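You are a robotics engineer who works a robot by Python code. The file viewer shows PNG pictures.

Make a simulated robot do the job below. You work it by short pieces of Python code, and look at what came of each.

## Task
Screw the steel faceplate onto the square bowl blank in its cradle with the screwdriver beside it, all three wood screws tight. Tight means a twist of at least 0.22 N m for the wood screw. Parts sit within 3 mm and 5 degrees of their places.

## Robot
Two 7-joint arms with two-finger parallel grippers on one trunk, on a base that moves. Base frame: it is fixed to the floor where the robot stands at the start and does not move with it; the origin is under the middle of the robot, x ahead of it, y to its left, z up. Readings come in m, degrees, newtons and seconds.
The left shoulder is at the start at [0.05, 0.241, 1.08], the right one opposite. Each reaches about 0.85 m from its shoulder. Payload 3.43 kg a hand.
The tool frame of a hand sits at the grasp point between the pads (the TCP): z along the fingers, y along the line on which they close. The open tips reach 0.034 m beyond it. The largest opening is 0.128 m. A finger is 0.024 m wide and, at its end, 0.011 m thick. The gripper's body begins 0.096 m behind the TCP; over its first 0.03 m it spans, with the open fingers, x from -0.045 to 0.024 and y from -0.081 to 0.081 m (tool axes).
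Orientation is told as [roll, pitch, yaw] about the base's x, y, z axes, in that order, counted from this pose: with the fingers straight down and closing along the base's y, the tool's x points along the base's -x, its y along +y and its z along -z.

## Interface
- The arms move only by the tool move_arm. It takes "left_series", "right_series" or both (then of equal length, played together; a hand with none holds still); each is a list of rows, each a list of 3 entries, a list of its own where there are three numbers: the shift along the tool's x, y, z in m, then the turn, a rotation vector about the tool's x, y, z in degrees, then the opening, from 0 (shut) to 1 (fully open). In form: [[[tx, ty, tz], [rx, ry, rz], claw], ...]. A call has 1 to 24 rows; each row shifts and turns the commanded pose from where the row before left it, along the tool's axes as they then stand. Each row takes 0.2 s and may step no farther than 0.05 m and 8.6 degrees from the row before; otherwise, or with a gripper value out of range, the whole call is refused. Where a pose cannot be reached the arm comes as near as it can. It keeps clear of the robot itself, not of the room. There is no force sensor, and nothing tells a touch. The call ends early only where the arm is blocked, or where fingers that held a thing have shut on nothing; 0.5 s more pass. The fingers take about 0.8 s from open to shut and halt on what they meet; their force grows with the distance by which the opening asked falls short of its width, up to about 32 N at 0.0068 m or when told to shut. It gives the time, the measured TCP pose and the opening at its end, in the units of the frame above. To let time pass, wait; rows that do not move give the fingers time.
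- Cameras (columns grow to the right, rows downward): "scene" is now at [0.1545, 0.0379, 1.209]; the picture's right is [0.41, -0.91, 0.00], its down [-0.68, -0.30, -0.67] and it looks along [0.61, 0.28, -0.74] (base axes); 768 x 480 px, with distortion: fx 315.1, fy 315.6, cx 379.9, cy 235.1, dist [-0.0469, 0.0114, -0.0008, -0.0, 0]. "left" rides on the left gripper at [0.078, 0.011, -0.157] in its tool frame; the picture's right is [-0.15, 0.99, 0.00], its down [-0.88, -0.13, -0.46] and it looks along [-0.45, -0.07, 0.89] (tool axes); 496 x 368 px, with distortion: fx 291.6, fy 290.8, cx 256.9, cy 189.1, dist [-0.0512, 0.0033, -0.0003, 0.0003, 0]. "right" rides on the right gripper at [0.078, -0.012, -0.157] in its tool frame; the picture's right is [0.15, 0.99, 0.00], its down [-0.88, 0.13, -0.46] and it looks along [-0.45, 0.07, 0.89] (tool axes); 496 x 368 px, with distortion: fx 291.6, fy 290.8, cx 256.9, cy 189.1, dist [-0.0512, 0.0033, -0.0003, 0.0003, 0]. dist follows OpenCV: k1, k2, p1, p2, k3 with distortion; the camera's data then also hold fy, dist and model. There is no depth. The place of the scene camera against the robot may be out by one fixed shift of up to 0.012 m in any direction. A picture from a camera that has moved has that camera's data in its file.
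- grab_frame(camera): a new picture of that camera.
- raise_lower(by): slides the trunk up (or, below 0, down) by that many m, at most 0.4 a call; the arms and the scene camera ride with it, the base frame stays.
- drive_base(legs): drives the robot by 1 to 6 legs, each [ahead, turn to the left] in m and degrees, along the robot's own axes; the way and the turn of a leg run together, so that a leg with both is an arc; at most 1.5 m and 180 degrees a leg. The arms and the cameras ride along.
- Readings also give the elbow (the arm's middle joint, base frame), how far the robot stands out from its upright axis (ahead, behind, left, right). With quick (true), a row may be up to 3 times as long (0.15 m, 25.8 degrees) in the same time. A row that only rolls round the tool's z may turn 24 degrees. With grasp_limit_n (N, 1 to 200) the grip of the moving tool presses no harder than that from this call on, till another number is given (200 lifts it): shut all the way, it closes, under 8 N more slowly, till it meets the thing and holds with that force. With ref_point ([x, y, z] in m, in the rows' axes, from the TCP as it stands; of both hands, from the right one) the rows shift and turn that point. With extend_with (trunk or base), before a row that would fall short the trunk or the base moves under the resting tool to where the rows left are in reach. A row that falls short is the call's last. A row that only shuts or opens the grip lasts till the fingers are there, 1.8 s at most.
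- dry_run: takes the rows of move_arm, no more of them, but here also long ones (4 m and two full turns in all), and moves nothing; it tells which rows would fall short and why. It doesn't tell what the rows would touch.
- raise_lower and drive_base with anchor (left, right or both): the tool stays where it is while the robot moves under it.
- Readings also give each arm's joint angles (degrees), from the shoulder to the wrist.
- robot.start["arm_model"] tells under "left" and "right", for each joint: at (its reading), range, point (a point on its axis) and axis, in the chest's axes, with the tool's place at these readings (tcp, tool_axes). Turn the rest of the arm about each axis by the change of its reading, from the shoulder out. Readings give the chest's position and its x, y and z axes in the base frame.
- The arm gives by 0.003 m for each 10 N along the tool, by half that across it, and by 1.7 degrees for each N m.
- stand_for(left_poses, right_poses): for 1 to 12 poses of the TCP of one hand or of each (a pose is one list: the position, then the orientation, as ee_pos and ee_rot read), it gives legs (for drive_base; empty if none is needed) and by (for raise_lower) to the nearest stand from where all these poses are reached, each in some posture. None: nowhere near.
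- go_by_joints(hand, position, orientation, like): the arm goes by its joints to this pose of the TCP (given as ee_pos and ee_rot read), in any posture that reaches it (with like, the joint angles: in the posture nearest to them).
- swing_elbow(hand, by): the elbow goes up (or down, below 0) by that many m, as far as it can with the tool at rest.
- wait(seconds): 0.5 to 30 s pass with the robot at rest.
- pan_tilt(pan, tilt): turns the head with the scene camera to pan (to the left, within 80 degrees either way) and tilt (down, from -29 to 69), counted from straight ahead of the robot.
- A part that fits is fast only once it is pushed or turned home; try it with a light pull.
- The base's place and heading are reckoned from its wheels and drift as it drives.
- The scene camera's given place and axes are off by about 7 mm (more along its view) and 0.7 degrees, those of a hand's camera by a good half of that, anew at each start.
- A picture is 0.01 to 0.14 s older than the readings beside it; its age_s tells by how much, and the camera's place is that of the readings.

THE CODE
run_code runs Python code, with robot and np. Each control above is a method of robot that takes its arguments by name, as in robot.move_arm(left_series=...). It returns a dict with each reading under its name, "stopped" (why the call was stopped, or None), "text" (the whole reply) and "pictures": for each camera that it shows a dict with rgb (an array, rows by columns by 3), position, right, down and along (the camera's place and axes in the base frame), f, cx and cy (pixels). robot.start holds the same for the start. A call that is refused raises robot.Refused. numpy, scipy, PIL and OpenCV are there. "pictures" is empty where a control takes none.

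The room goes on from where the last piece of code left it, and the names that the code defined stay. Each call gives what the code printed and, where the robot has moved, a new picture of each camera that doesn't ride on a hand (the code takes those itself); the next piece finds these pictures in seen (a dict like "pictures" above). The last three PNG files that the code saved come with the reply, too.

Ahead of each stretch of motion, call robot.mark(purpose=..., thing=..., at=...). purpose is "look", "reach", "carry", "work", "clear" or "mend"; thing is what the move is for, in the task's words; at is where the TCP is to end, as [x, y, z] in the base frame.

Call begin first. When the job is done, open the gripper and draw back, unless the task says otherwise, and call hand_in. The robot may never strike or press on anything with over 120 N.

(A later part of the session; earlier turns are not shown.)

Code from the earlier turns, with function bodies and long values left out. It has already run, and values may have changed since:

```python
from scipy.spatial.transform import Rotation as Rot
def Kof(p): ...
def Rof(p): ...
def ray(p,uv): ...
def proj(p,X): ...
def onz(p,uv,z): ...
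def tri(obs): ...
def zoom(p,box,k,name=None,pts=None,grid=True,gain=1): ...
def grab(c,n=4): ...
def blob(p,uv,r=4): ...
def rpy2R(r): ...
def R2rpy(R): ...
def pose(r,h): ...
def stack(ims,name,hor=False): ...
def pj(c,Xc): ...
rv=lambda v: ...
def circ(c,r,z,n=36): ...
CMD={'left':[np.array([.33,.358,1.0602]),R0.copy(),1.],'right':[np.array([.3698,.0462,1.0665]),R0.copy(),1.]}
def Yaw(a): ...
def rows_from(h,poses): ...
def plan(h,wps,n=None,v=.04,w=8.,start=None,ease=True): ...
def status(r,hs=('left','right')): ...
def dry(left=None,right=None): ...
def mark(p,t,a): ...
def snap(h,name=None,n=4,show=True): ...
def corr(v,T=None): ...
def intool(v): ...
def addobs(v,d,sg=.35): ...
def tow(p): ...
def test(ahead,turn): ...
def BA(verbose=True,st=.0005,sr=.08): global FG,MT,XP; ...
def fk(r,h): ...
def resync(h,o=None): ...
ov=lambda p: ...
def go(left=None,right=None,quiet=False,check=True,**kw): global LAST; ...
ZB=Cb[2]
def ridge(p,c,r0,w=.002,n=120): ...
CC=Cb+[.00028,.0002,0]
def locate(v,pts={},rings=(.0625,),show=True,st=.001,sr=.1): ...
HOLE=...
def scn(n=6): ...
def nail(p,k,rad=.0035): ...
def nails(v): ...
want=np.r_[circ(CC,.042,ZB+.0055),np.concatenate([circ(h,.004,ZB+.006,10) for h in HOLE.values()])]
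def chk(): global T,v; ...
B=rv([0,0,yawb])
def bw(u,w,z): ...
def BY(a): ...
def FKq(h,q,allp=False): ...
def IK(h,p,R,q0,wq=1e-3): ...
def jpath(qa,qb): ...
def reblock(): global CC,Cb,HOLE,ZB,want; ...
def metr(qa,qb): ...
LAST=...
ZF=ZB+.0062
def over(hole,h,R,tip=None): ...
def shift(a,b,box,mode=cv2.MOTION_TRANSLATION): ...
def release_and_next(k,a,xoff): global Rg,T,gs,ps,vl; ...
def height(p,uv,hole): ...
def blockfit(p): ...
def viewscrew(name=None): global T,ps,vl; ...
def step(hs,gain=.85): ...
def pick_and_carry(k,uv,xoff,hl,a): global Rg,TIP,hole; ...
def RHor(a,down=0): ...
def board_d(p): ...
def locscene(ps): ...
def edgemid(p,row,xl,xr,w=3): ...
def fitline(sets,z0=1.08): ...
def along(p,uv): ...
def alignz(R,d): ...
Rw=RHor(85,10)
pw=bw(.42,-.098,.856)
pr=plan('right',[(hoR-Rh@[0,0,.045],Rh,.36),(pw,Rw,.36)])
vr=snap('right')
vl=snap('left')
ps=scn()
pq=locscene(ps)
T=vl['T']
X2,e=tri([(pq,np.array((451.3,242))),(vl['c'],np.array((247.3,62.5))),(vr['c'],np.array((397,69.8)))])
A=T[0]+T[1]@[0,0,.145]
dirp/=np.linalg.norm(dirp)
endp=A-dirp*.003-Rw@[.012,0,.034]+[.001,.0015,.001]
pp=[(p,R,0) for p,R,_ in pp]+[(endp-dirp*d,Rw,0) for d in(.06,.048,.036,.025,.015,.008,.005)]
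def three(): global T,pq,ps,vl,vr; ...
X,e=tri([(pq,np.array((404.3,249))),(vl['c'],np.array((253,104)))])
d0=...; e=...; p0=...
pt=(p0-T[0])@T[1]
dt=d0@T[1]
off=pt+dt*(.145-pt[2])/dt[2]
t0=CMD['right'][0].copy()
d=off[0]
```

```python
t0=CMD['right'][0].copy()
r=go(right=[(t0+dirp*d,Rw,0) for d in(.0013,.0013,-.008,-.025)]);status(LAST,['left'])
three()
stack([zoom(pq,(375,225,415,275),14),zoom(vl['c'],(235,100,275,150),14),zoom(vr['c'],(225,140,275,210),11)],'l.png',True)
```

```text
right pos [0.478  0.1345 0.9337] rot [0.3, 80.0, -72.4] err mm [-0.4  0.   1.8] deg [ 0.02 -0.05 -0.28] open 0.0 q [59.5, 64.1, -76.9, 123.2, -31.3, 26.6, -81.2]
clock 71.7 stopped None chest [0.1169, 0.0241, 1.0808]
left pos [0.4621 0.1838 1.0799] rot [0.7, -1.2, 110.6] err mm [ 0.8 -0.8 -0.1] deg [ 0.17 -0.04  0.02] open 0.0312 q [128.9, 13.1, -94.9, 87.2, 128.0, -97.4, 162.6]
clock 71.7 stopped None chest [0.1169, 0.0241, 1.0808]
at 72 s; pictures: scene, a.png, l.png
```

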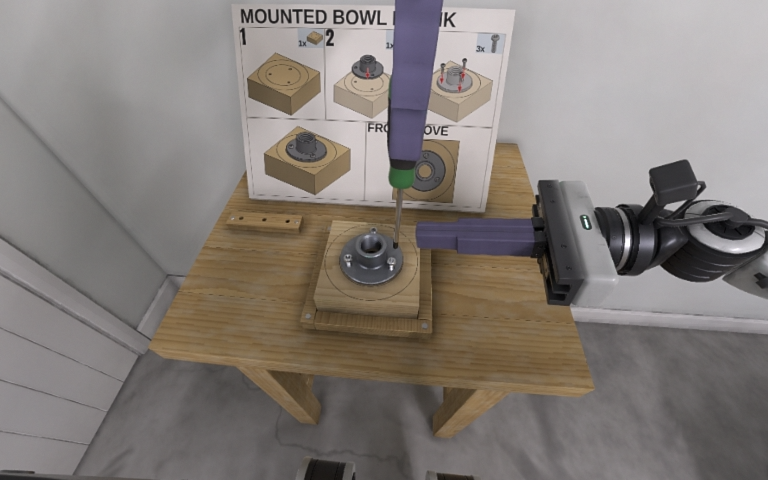

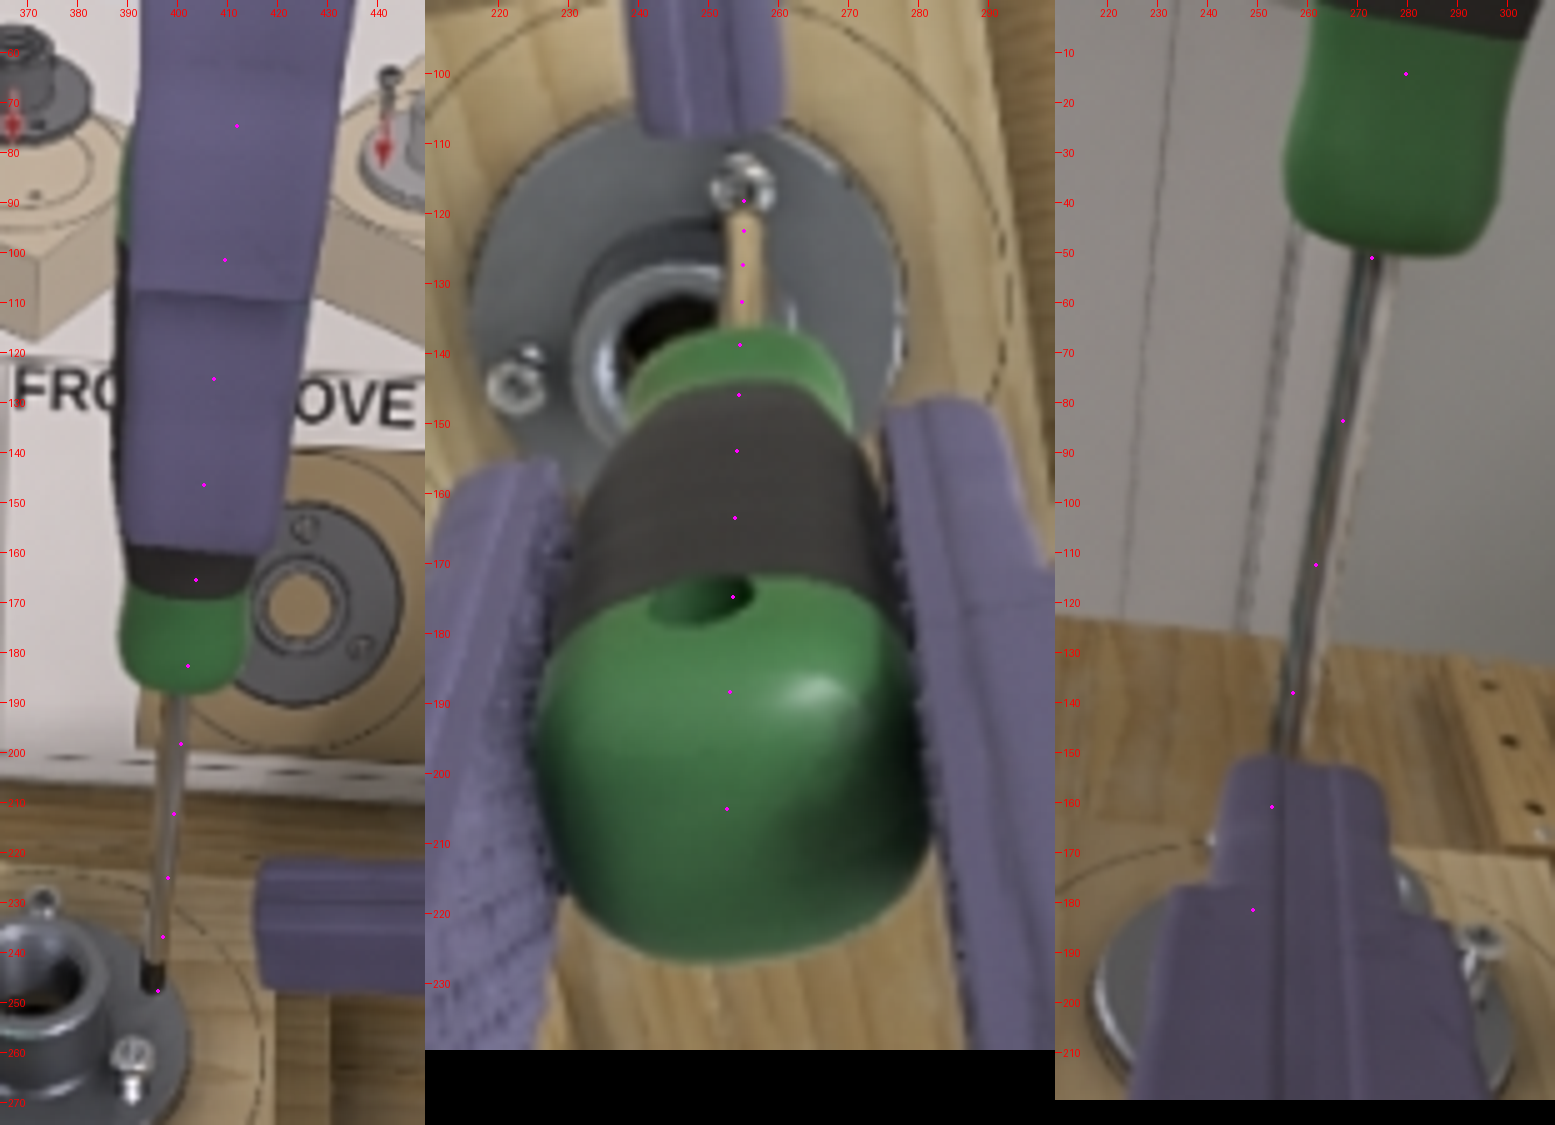

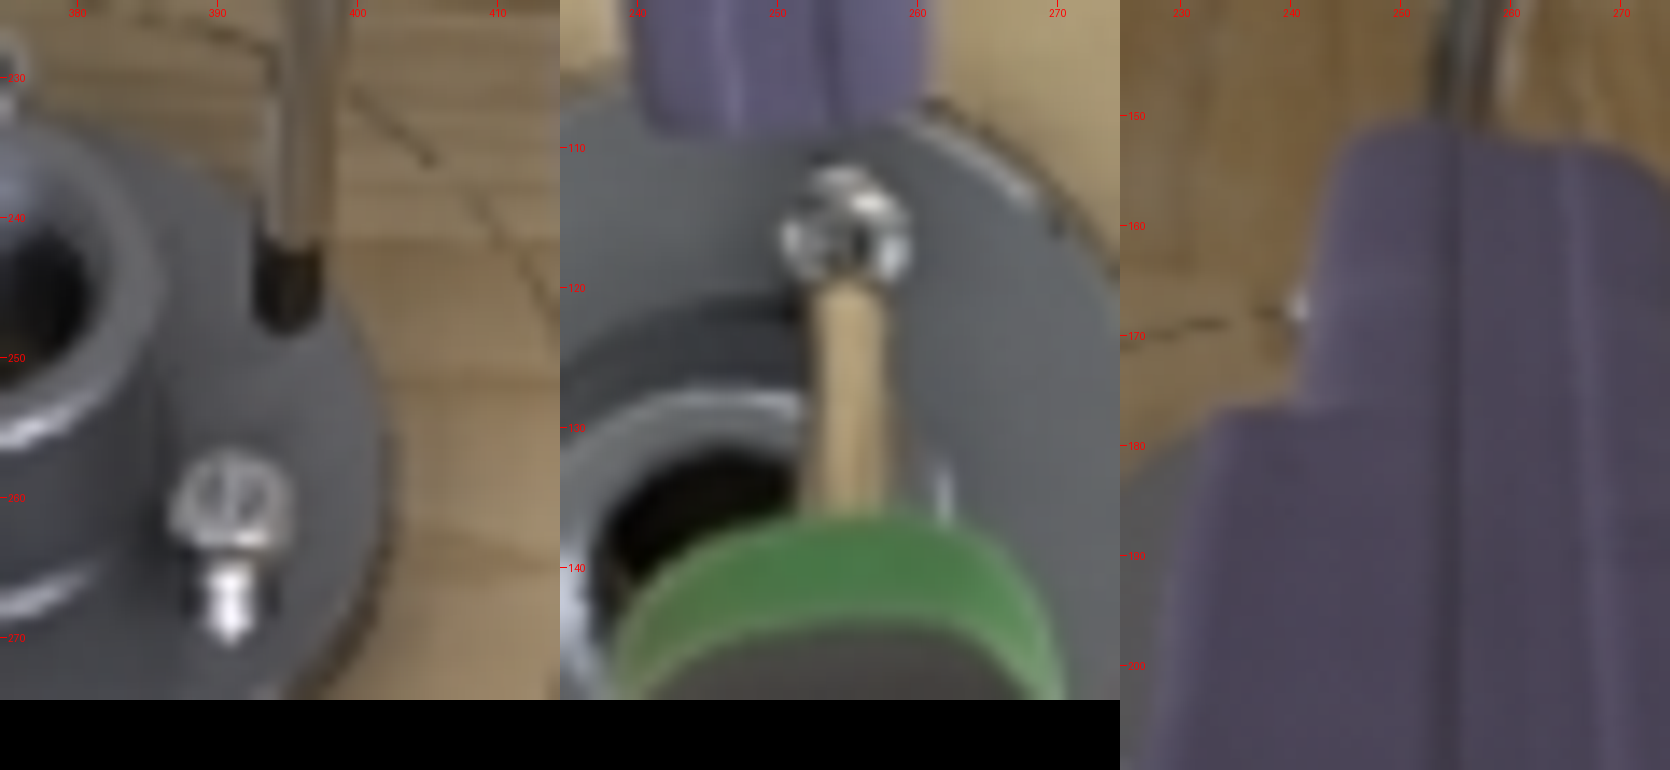

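```python
BIT=np.array([-.0007,.0002,.1805]);hole='hR';YAW=85.
def bitpose(xy,h,yaw): R=BY(yaw);return (np.r_[xy[:2],ZF+h]-R@BIT,R,0.)
AIM=HOLE[hole]+[.0002,.0015,0]
e=bitpose(AIM,.021,YAW)
mark('carry','screwdriver',e[0])
pr=plan('right',[(pw+bw(.035,-.003,.045),Rw,0),(pw,Rw,0)],v=.03)
r=go(left=plan('left',[e],n=len(pr)),right=pr)
def look(show=True,n=4):
    global vr,vl,ps,pq,prr
    vr=snap('right',show=False,n=n);vl=snap('left',show=False,n=n);ps=scn(n);pq=locscene(ps)
    locate(vr,{},st=.002,show=show);prr=vr['c']
    if show:
        H=np.array([np.r_[HOLE[hole][:2],ZF+h] for h in(0,.005,.010,.015,.020)]);ims=[]
        for p,k,w in((prr,14,22),(pq,22,14),(vl['c'],20,15)):
            c=proj(p,H[3]);ims.append(zoom(p,(c[0]-w,c[1]-w*1.5,c[0]+w,c[1]+w*1.1),k,None,proj(p,H) if p is not vl['c'] else None,gain=1.4 if p is prr else 1.2))
        stack(ims,'a.png',True)
look()
zoom(prr,(255,70,445,200),8,'r.png',proj(prr,np.r_[want,circ(CC,.0625,ZB),circ(CC,.0195,ZF+.0245)]),gain=1.3)
```

```text
left pos [0.4605 0.194  1.058 ] rot [0.0, -0.1, 107.7] err mm [1.8 1.6 0.4] deg [0.1  0.03 0.11] open 0.0312 q [126.9, 16.5, -95.1, 92.4, 125.5, -94.3, 160.9]
right pos [0.4272 0.071  0.8554] rot [0.3, 80.0, -72.3] err mm [ 1.8  0.2 -0.6] deg [ 0.02 -0.05 -0.18] open 0.0 q [38.0, 73.9, -74.7, 127.8, -19.4, 27.8, -110.8]
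clock 73.3 stopped None chest [0.1169, 0.0241, 1.08]
locate right [31] shift [-2.19 -1.27  0.5   0.01  0.03  0.01] T [0.4253 0.0699 0.8551] [  0.24  79.99 -72.39] minus cmd [-0.1  -0.98 -0.91] rms 0.65
at 73 s; pictures: scene, a.png, r.png
```

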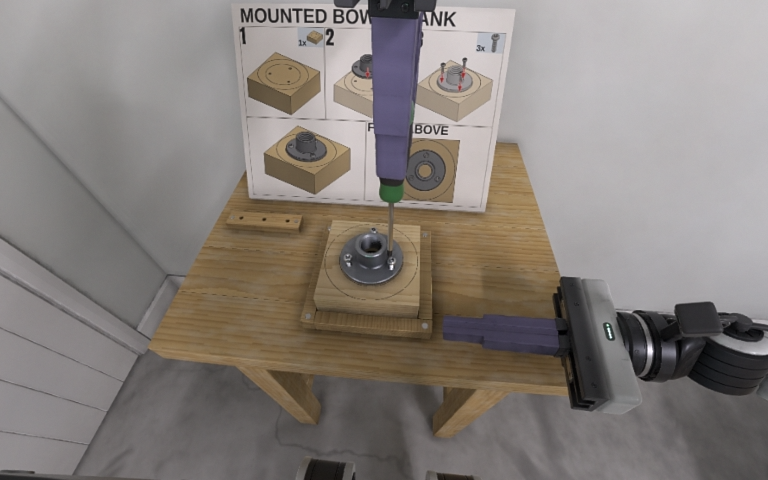

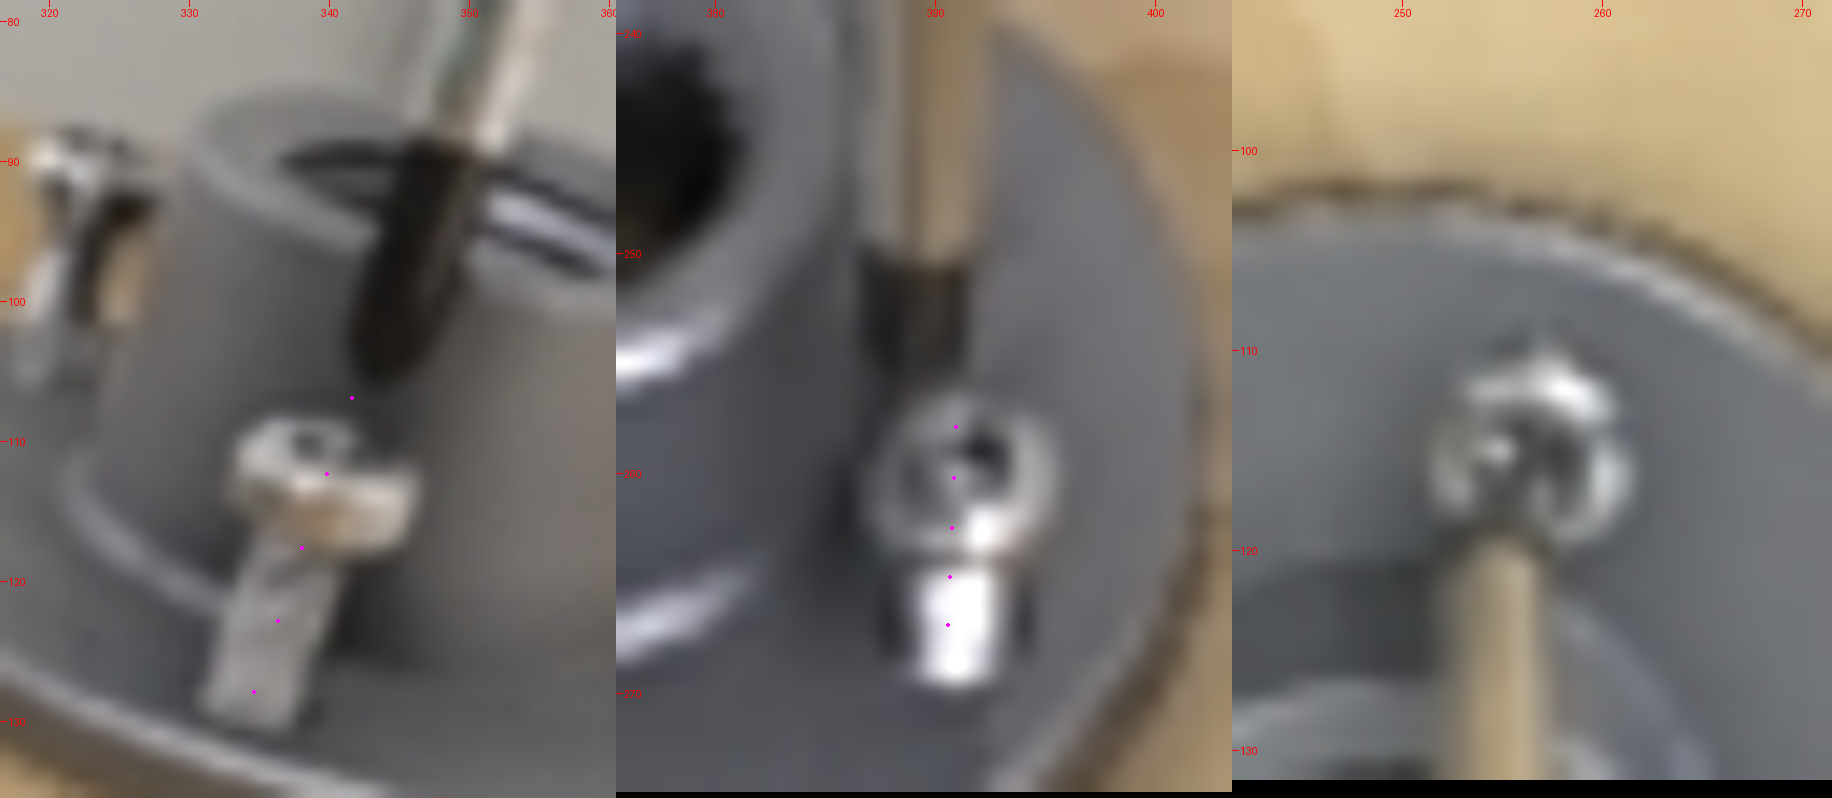

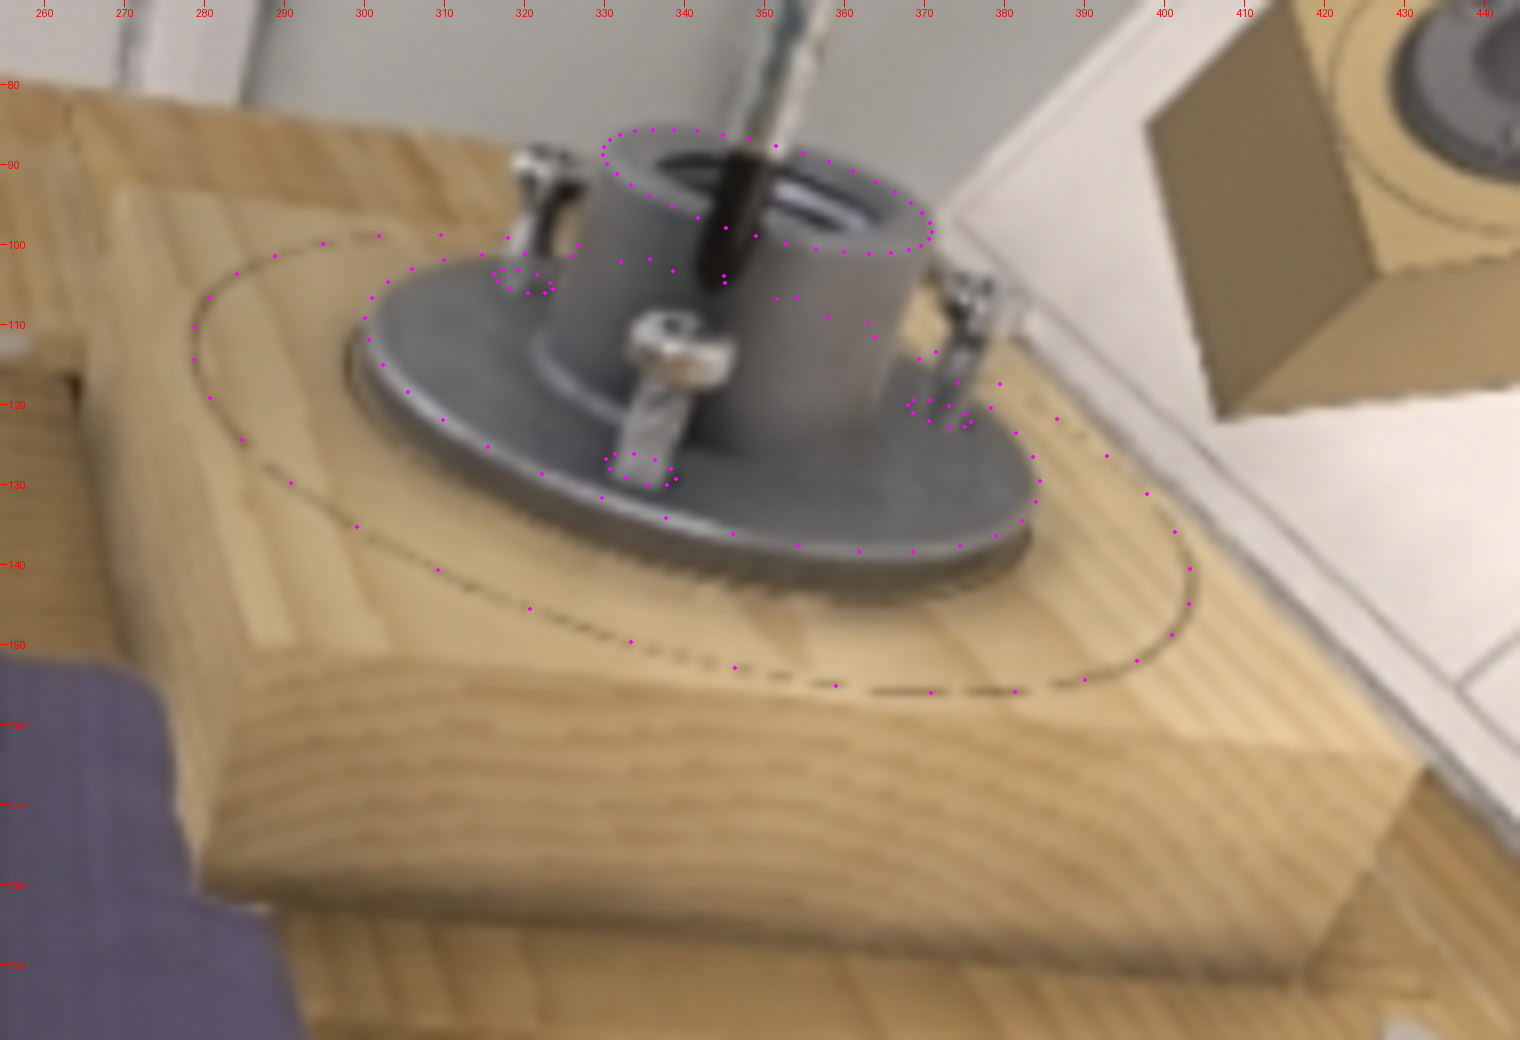

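```python
def bitxy(ur,us):
    A=[];b=[]
    for p,u in((prr,ur),(pq,us)):
        o,d=ray(p,u);n=np.array([-d[1],d[0]]);n/=np.linalg.norm(n);A.append(n);b.append(n@o[:2])
    return np.linalg.solve(A,b)
def zat(p,uv,xy): o,d=ray(p,uv);k=((xy-o[:2])@d[:2])/(d[:2]@d[:2]);return o[2]+k*d[2]
xy=bitxy((345.3,98.5),(389.1,252.5));hx=bitxy((339.6,113.3),(391.1,260.5))
print('bit',(xy-HOLE[hole][:2])*1e3,'tip h',(zat(prr,(343.3,105.3),xy)-ZF)*1e3,'black top',(zat(prr,(348.4,88.2),xy)-ZF)*1e3)
print('head',(hx-HOLE[hole][:2])*1e3,'top',(zat(prr,(340.3,110.8),hx)-ZF)*1e3,'under',(zat(prr,(338.8,115.8),hx)-ZF)*1e3)
for k in('ee','camp','fk','cmd'): t,R=vl[k];print(k,((t+R@BIT-np.r_[HOLE[hole][:2],ZF])*1e3).round(2))
```

```text
bit [0.7696 3.1604] tip h 20.71400890477659 black top 35.7421195302764
head [ 0.0699 -0.3048] top 16.517097441563266 under 11.882122796148753
ee [ 1.95  3.36 21.43]
camp [ 2.39  1.14 21.46]
fk [ 2.73  3.03 21.88]
cmd [ 0.2  1.5 21. ]
at 73 s; pictures: none, as the robot has not moved
```

```python
AIM=AIM+[-.0006,-.003,0]
r=go(left=[bitpose(AIM,.020,YAW),bitpose(AIM,.018,YAW)]);look()
def rd():
    print({k:((vl[k][0]+vl[k][1]@BIT-np.r_[HOLE[hole][:2],ZF])*1e3).round(1) for k in('ee','camp','fk','cmd')})
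rd()
```

```text
left pos [0.4583 0.1904 1.0541] rot [0.1, -0.2, 107.7] err mm [ 0.2  1.  -0.5] deg [0.16 0.16 0.11] open 0.0312 q [126.7, 16.1, -95.2, 93.0, 125.4, -93.8, 161.6]
clock 74.0 stopped None chest [0.117, 0.0241, 1.08]
locate right [30] shift [-2.24 -1.31  0.4   0.02  0.02  0.01] T [0.4254 0.0699 0.8551] [  0.18  79.95 -72.42] minus cmd [-0.03 -0.96 -0.9 ] rms 0.55
{'ee': array([-0.6, -0. , 17.5]), 'camp': array([ 1. , -1.8, 17.7]), 'fk': array([ 0.9, -0.1, 17.6]), 'cmd': array([-0.4, -1.5, 18. ])}
at 74 s; pictures: scene, a.png
```

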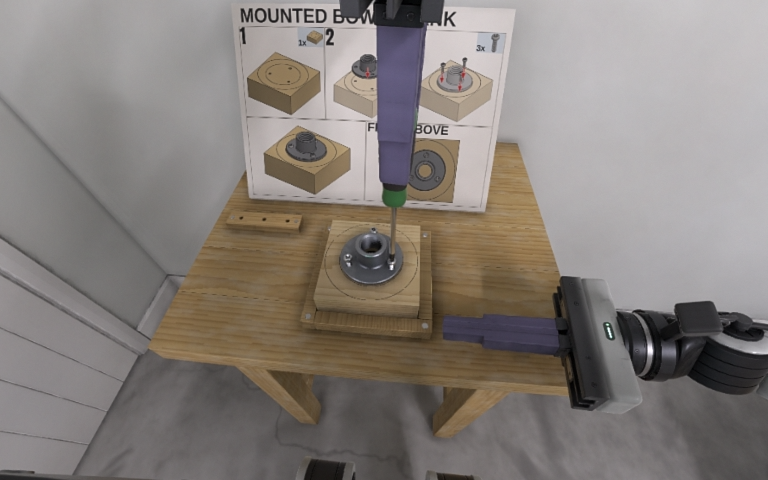

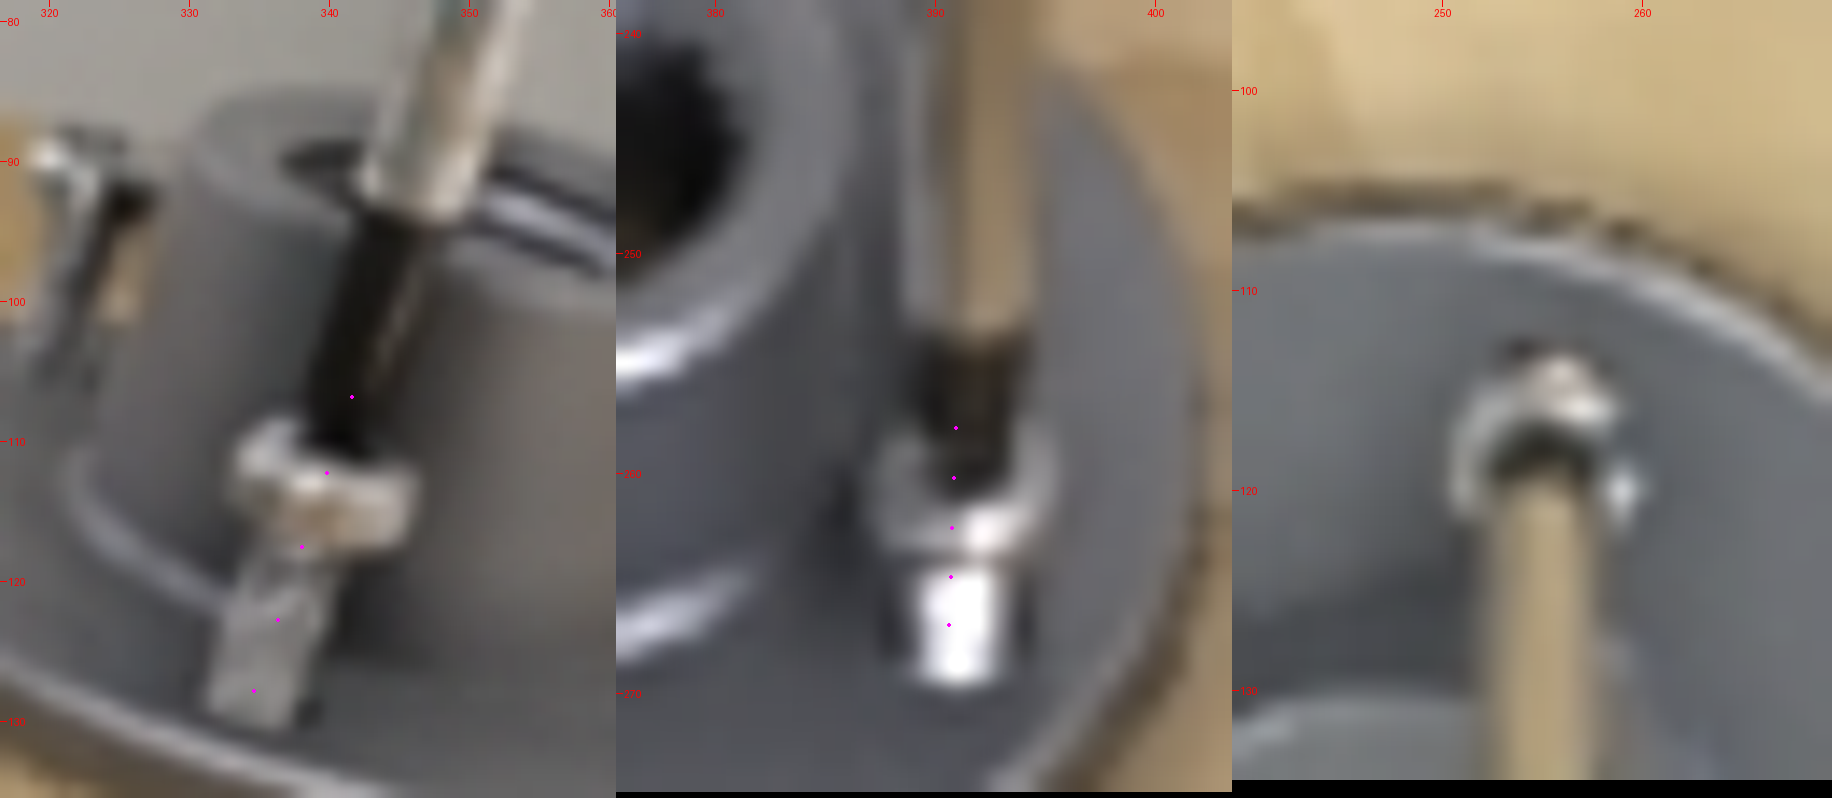

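```python
AIM=AIM+[0,.0002,0]
mark('work','wood screw',bitpose(AIM,.002,YAW)[0])
r=go(left=[bitpose(AIM,h,YAW) for h in(.015,.012)]);look();rd()
```

```text
left pos [0.4589 0.1901 1.0526] rot [-0.1, 0.0, 107.7] err mm [0.8 0.5 4. ] deg [ 0.03 -0.1   0.11] open 0.0312 q [126.5, 16.4, -95.2, 93.5, 125.2, -93.4, 161.8]
clock 74.8 stopped None chest [0.1166, 0.0239, 1.0801]
locate right [36] shift [-2.14 -1.29  0.51  0.01  0.03  0.01] T [0.4253 0.0697 0.8553] [  0.29  79.9  -72.33] minus cmd [-0.14 -1.14 -0.69] rms 0.54
{'ee': array([ 0.7, -0.7, 16. ]), 'camp': array([ 0.6, -2.3, 15.4]), 'fk': array([ 0.7, -0.7, 15.9]), 'cmd': array([-0.4, -1.3, 12. ])}
at 75 s; pictures: scene, a.png
```

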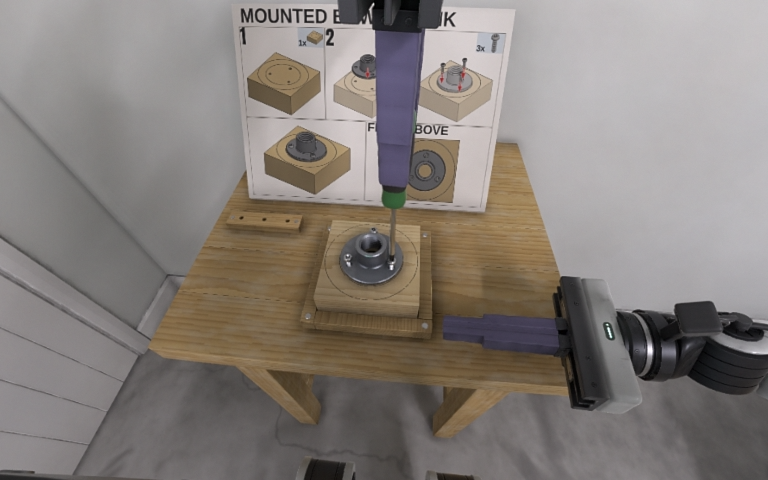

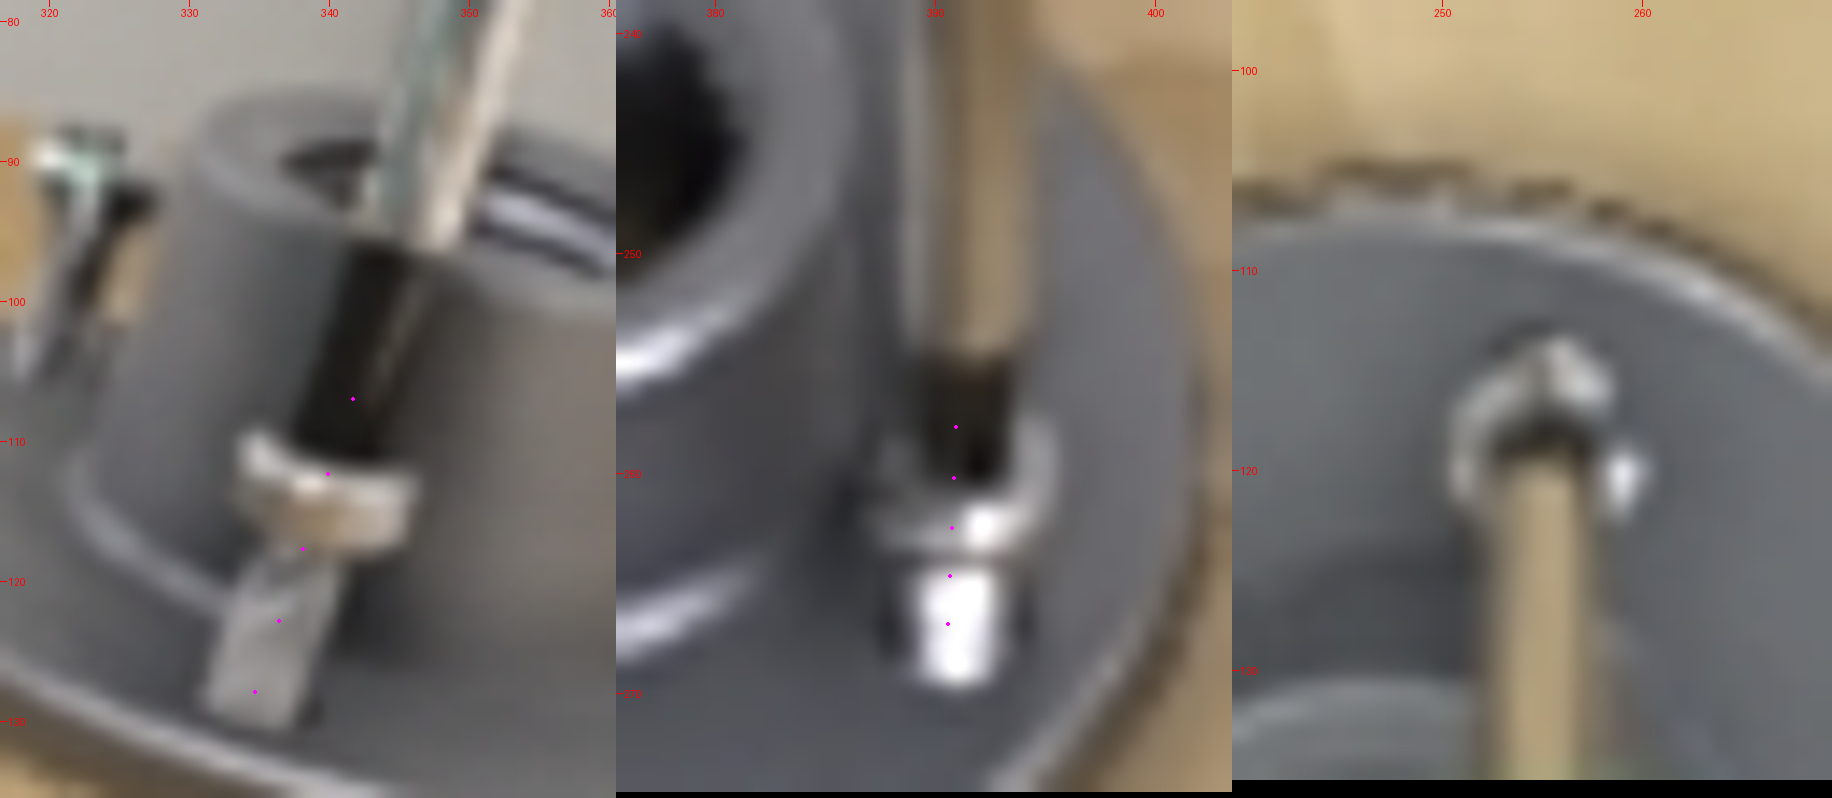

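```python
def turn(dy,h0,h1,n=None):
    global YAW
    n=n or int(np.ceil(abs(dy)/23.5))
    P_=[bitpose(AIM,h0+(h1-h0)*(i+1)/n,YAW+dy*(i+1)/n) for i in range(n)]
    r=go(left=P_);YAW+=dy;return r
try: turn(-90,.012,.0115)
except robot.Refused as e: print('refused',e)
look();rd()
```

```text
left pos [0.4583 0.19   1.0512] rot [0.5, 0.0, 18.8] err mm [1.3 0.2 3.1] deg [0.48 0.16 1.21] open 0.0311 q [115.8, 16.1, -82.4, 93.6, 116.1, -102.7, 78.3]
clock 76.1 stopped None chest [0.1167, 0.0239, 1.081]
locate right [32] shift [-2.21 -1.16  0.6   0.01  0.04  0.01] T [0.4253 0.0698 0.8554] [  0.19  79.85 -72.43] minus cmd [-0.11 -1.01 -0.56] rms 0.52
{'ee': array([ 0.3,  0.4, 14.6]), 'camp': array([-0.8,  1.8, 15.4]), 'fk': array([ 1.3,  1.9, 15.3]), 'cmd': array([-0.4, -1.3, 11.5])}
at 76 s; pictures: scene, a.png
```

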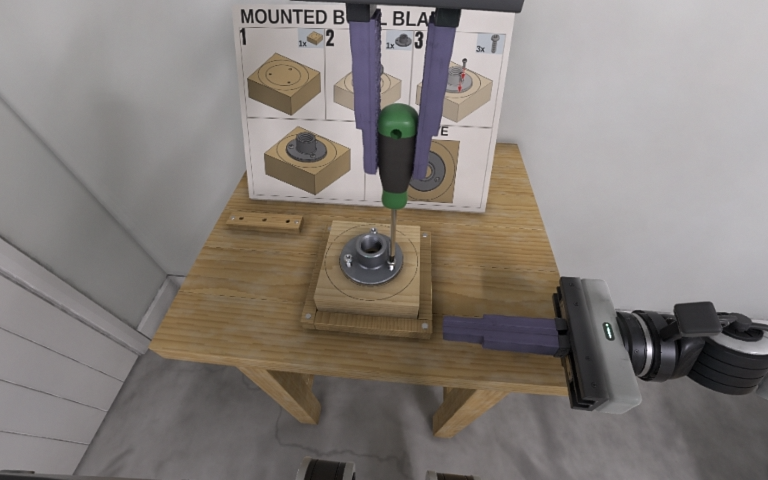

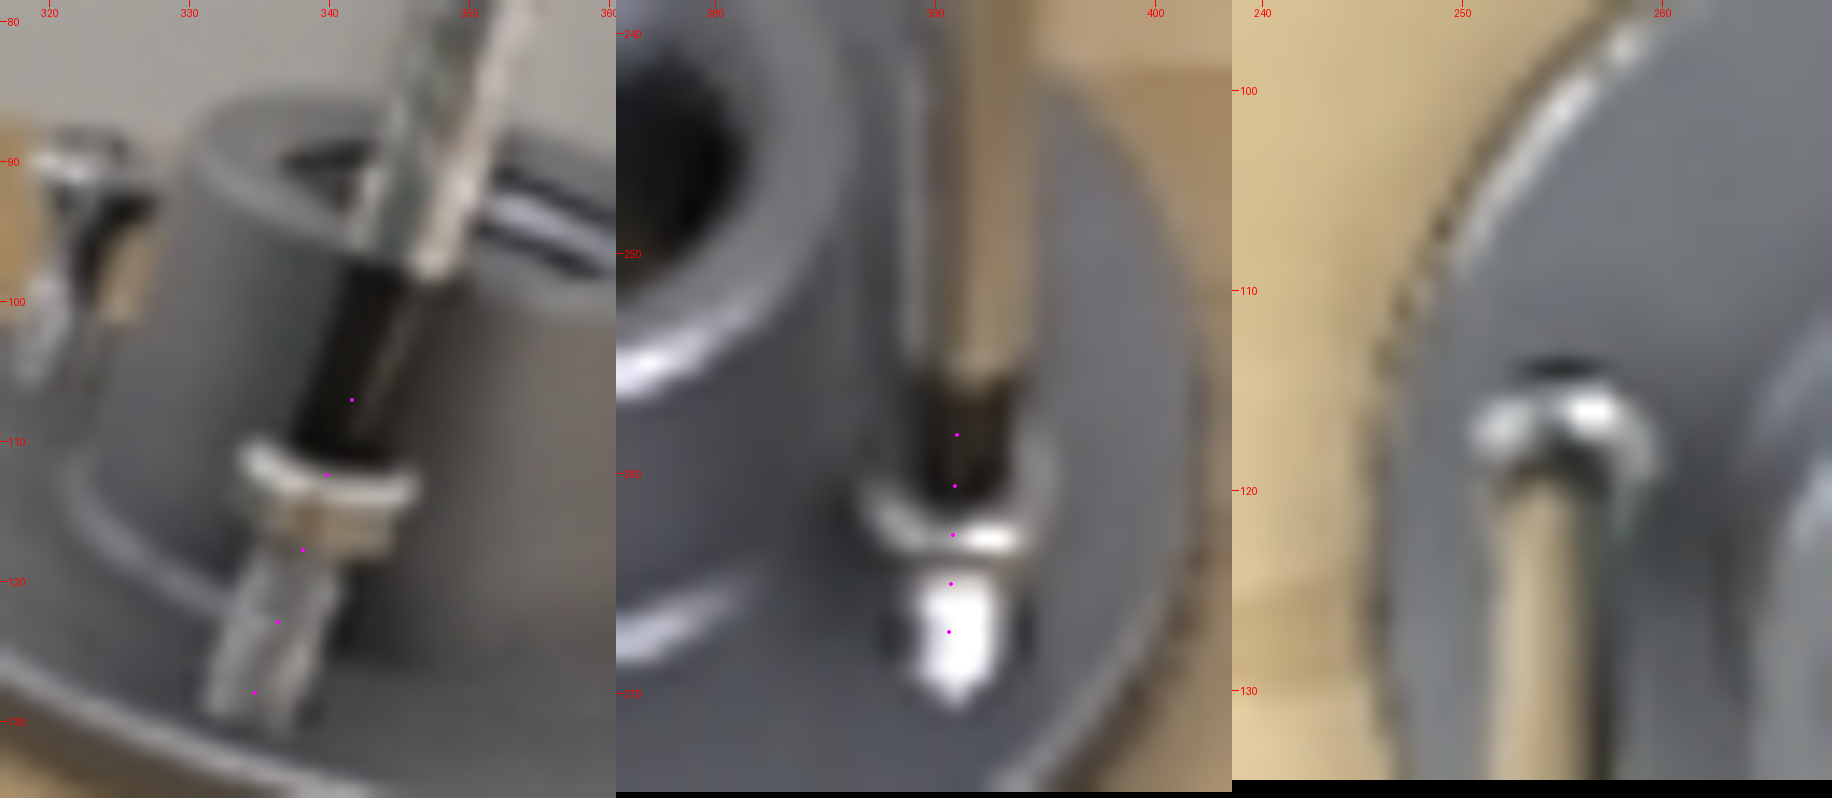

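```python
def yawerr(): return {k:Rot.from_matrix(vl[k][1]@vl['cmd'][1].T).as_rotvec(degrees=True).round(2) for k in('ee','camp','fk')}
print(yawerr())
turn(-225,.0115,.0100)
look();rd();print(yawerr())
zoom(vl['c'],(210,90,300,240),6,'l.png')
```

```text
{'ee': array([0.48, 0.16, 1.21]), 'camp': array([0.46, 0.01, 1.05]), 'fk': array([0.48, 0.08, 1.18])}
left pos [0.4594 0.1894 1.0496] rot [0.0, -0.1, 153.5] err mm [ 1.  -0.7  3. ] deg [0.05 0.09 0.91] open 0.0311 q [113.4, 15.9, -79.8, 93.6, 114.2, -104.2, -146.1]
clock 78.7 stopped None chest [0.1167, 0.0238, 1.0806]
locate right [23] shift [-2.18 -0.86  0.4   0.02  0.02  0.01] T [0.4248 0.0701 0.8552] [  0.25  79.91 -72.36] minus cmd [-0.61 -0.7  -0.78] rms 0.38
{'ee': array([ 0.3, -1.9, 13. ]), 'camp': array([ 1.7, -1.1, 12.8]), 'fk': array([ 1.9, -0.4, 13.5]), 'cmd': array([-0.4, -1.3, 10. ])}
{'ee': array([0.05, 0.09, 0.91]), 'camp': array([ 0.09, -0.02,  0.97]), 'fk': array([ 0.05, -0.05,  0.99])}
at 79 s; pictures: scene, a.png, l.png
```

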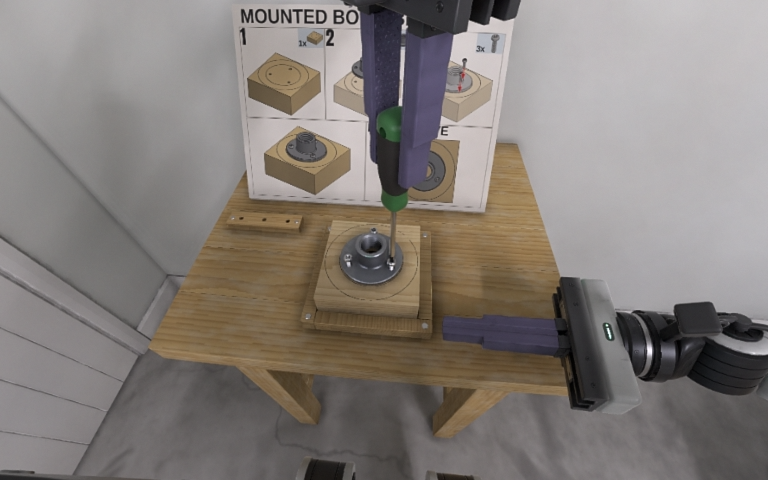

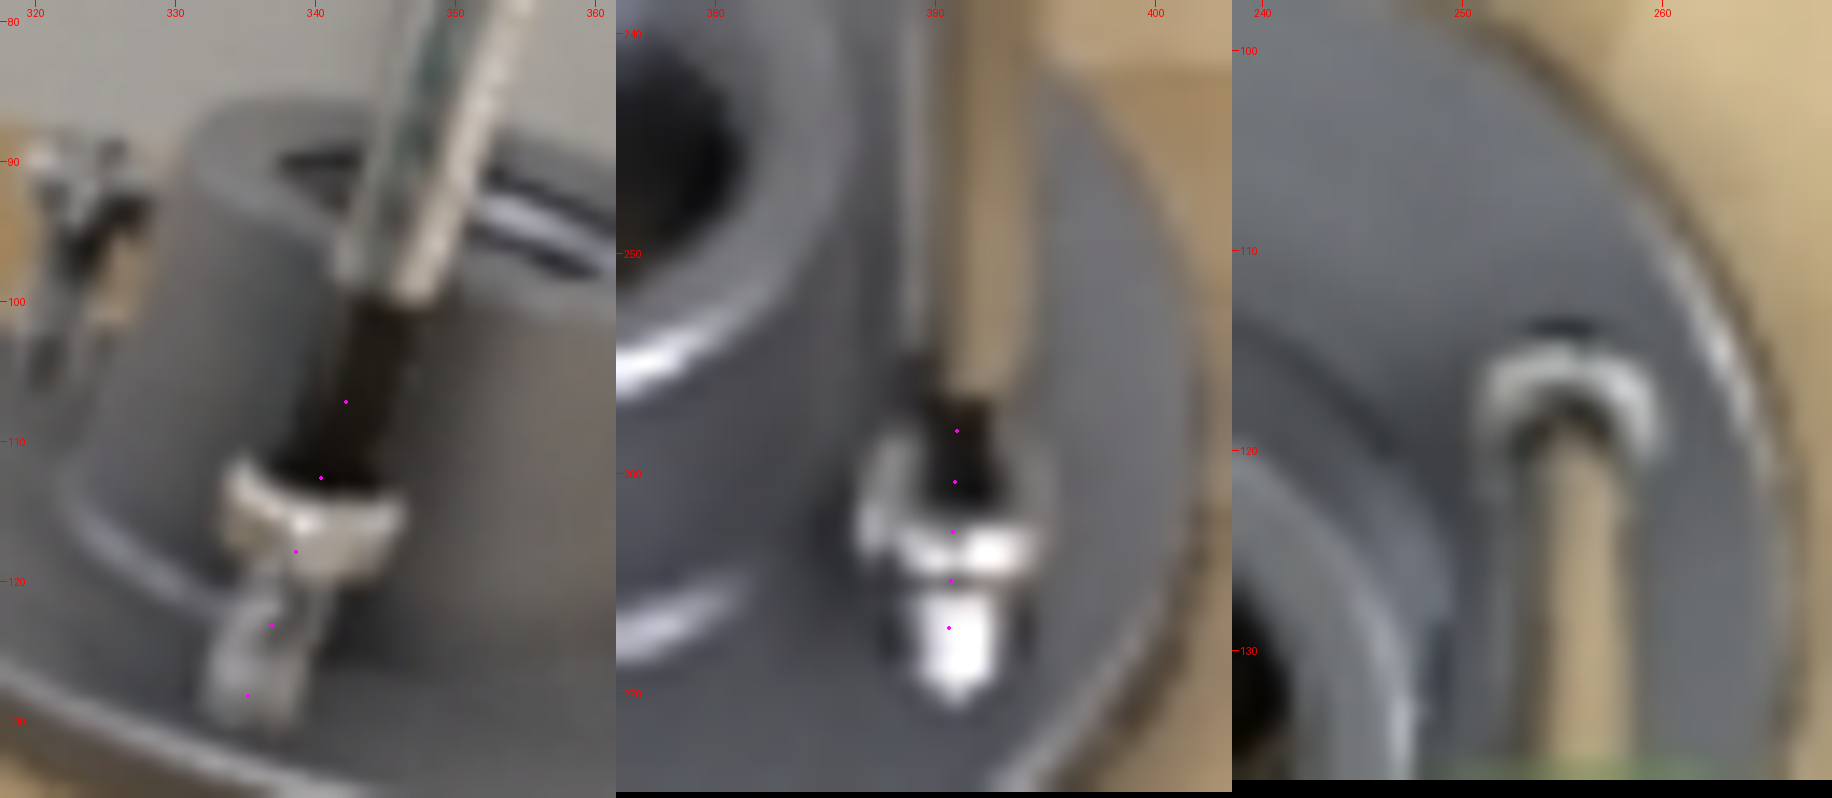

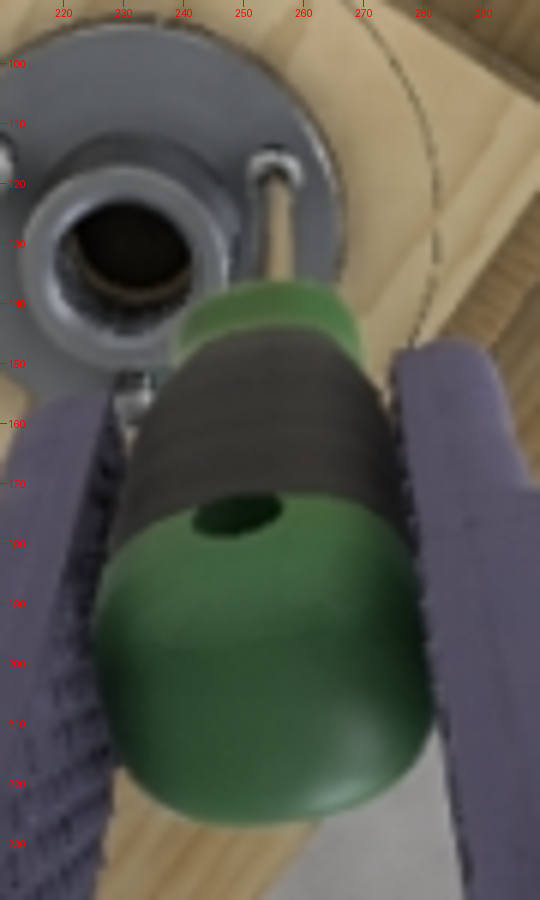

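```python
def hnow(): return float(np.mean([(vl[k][0]+vl[k][1]@BIT)[2] for k in('ee','camp','fk')])-ZF)
def back(hs,y1=45.):
    global YAW
    dy=y1-YAW-6;n=int(np.ceil(dy/23.8))
    P_=[bitpose(AIM,hs+.003,YAW),bitpose(AIM,hs+.0065,YAW+6)]+[bitpose(AIM,hs+(.0065 if i<n-1 else .005),YAW+6+dy*(i+1)/n) for i in range(n)]
    go(left=P_);YAW=y1
HS=hnow();print(HS)
back(HS);look();rd();print(yawerr())
```

```text
0.013124212595962637
left pos [0.4589 0.1895 1.0555] rot [0.1, 0.1, 68.0] err mm [ 1.3 -0.   0.8] deg [-0.05  0.13  0.41] open 0.0312 q [143.0, 11.7, -115.5, 92.9, 141.8, -81.5, 110.0]
clock 81.9 stopped None chest [0.117, 0.0242, 1.0807]
locate right [30] shift [-1.95 -1.49  0.41  0.02  0.01  0.01] T [0.4253 0.0698 0.8551] [  0.21  79.96 -72.45] minus cmd [-0.14 -1.04 -0.94] rms 0.48
{'ee': array([ 0.5, -1.5, 18.9]), 'camp': array([ 0.8, -1.9, 19.3]), 'fk': array([ 0.9, -0.4, 18.2]), 'cmd': array([-0.4, -1.3, 18.1])}
{'ee': array([-0.05,  0.13,  0.41]), 'camp': array([0.06, 0.19, 0.17]), 'fk': array([0.07, 0.28, 0.28])}
at 82 s; pictures: scene, a.png
```

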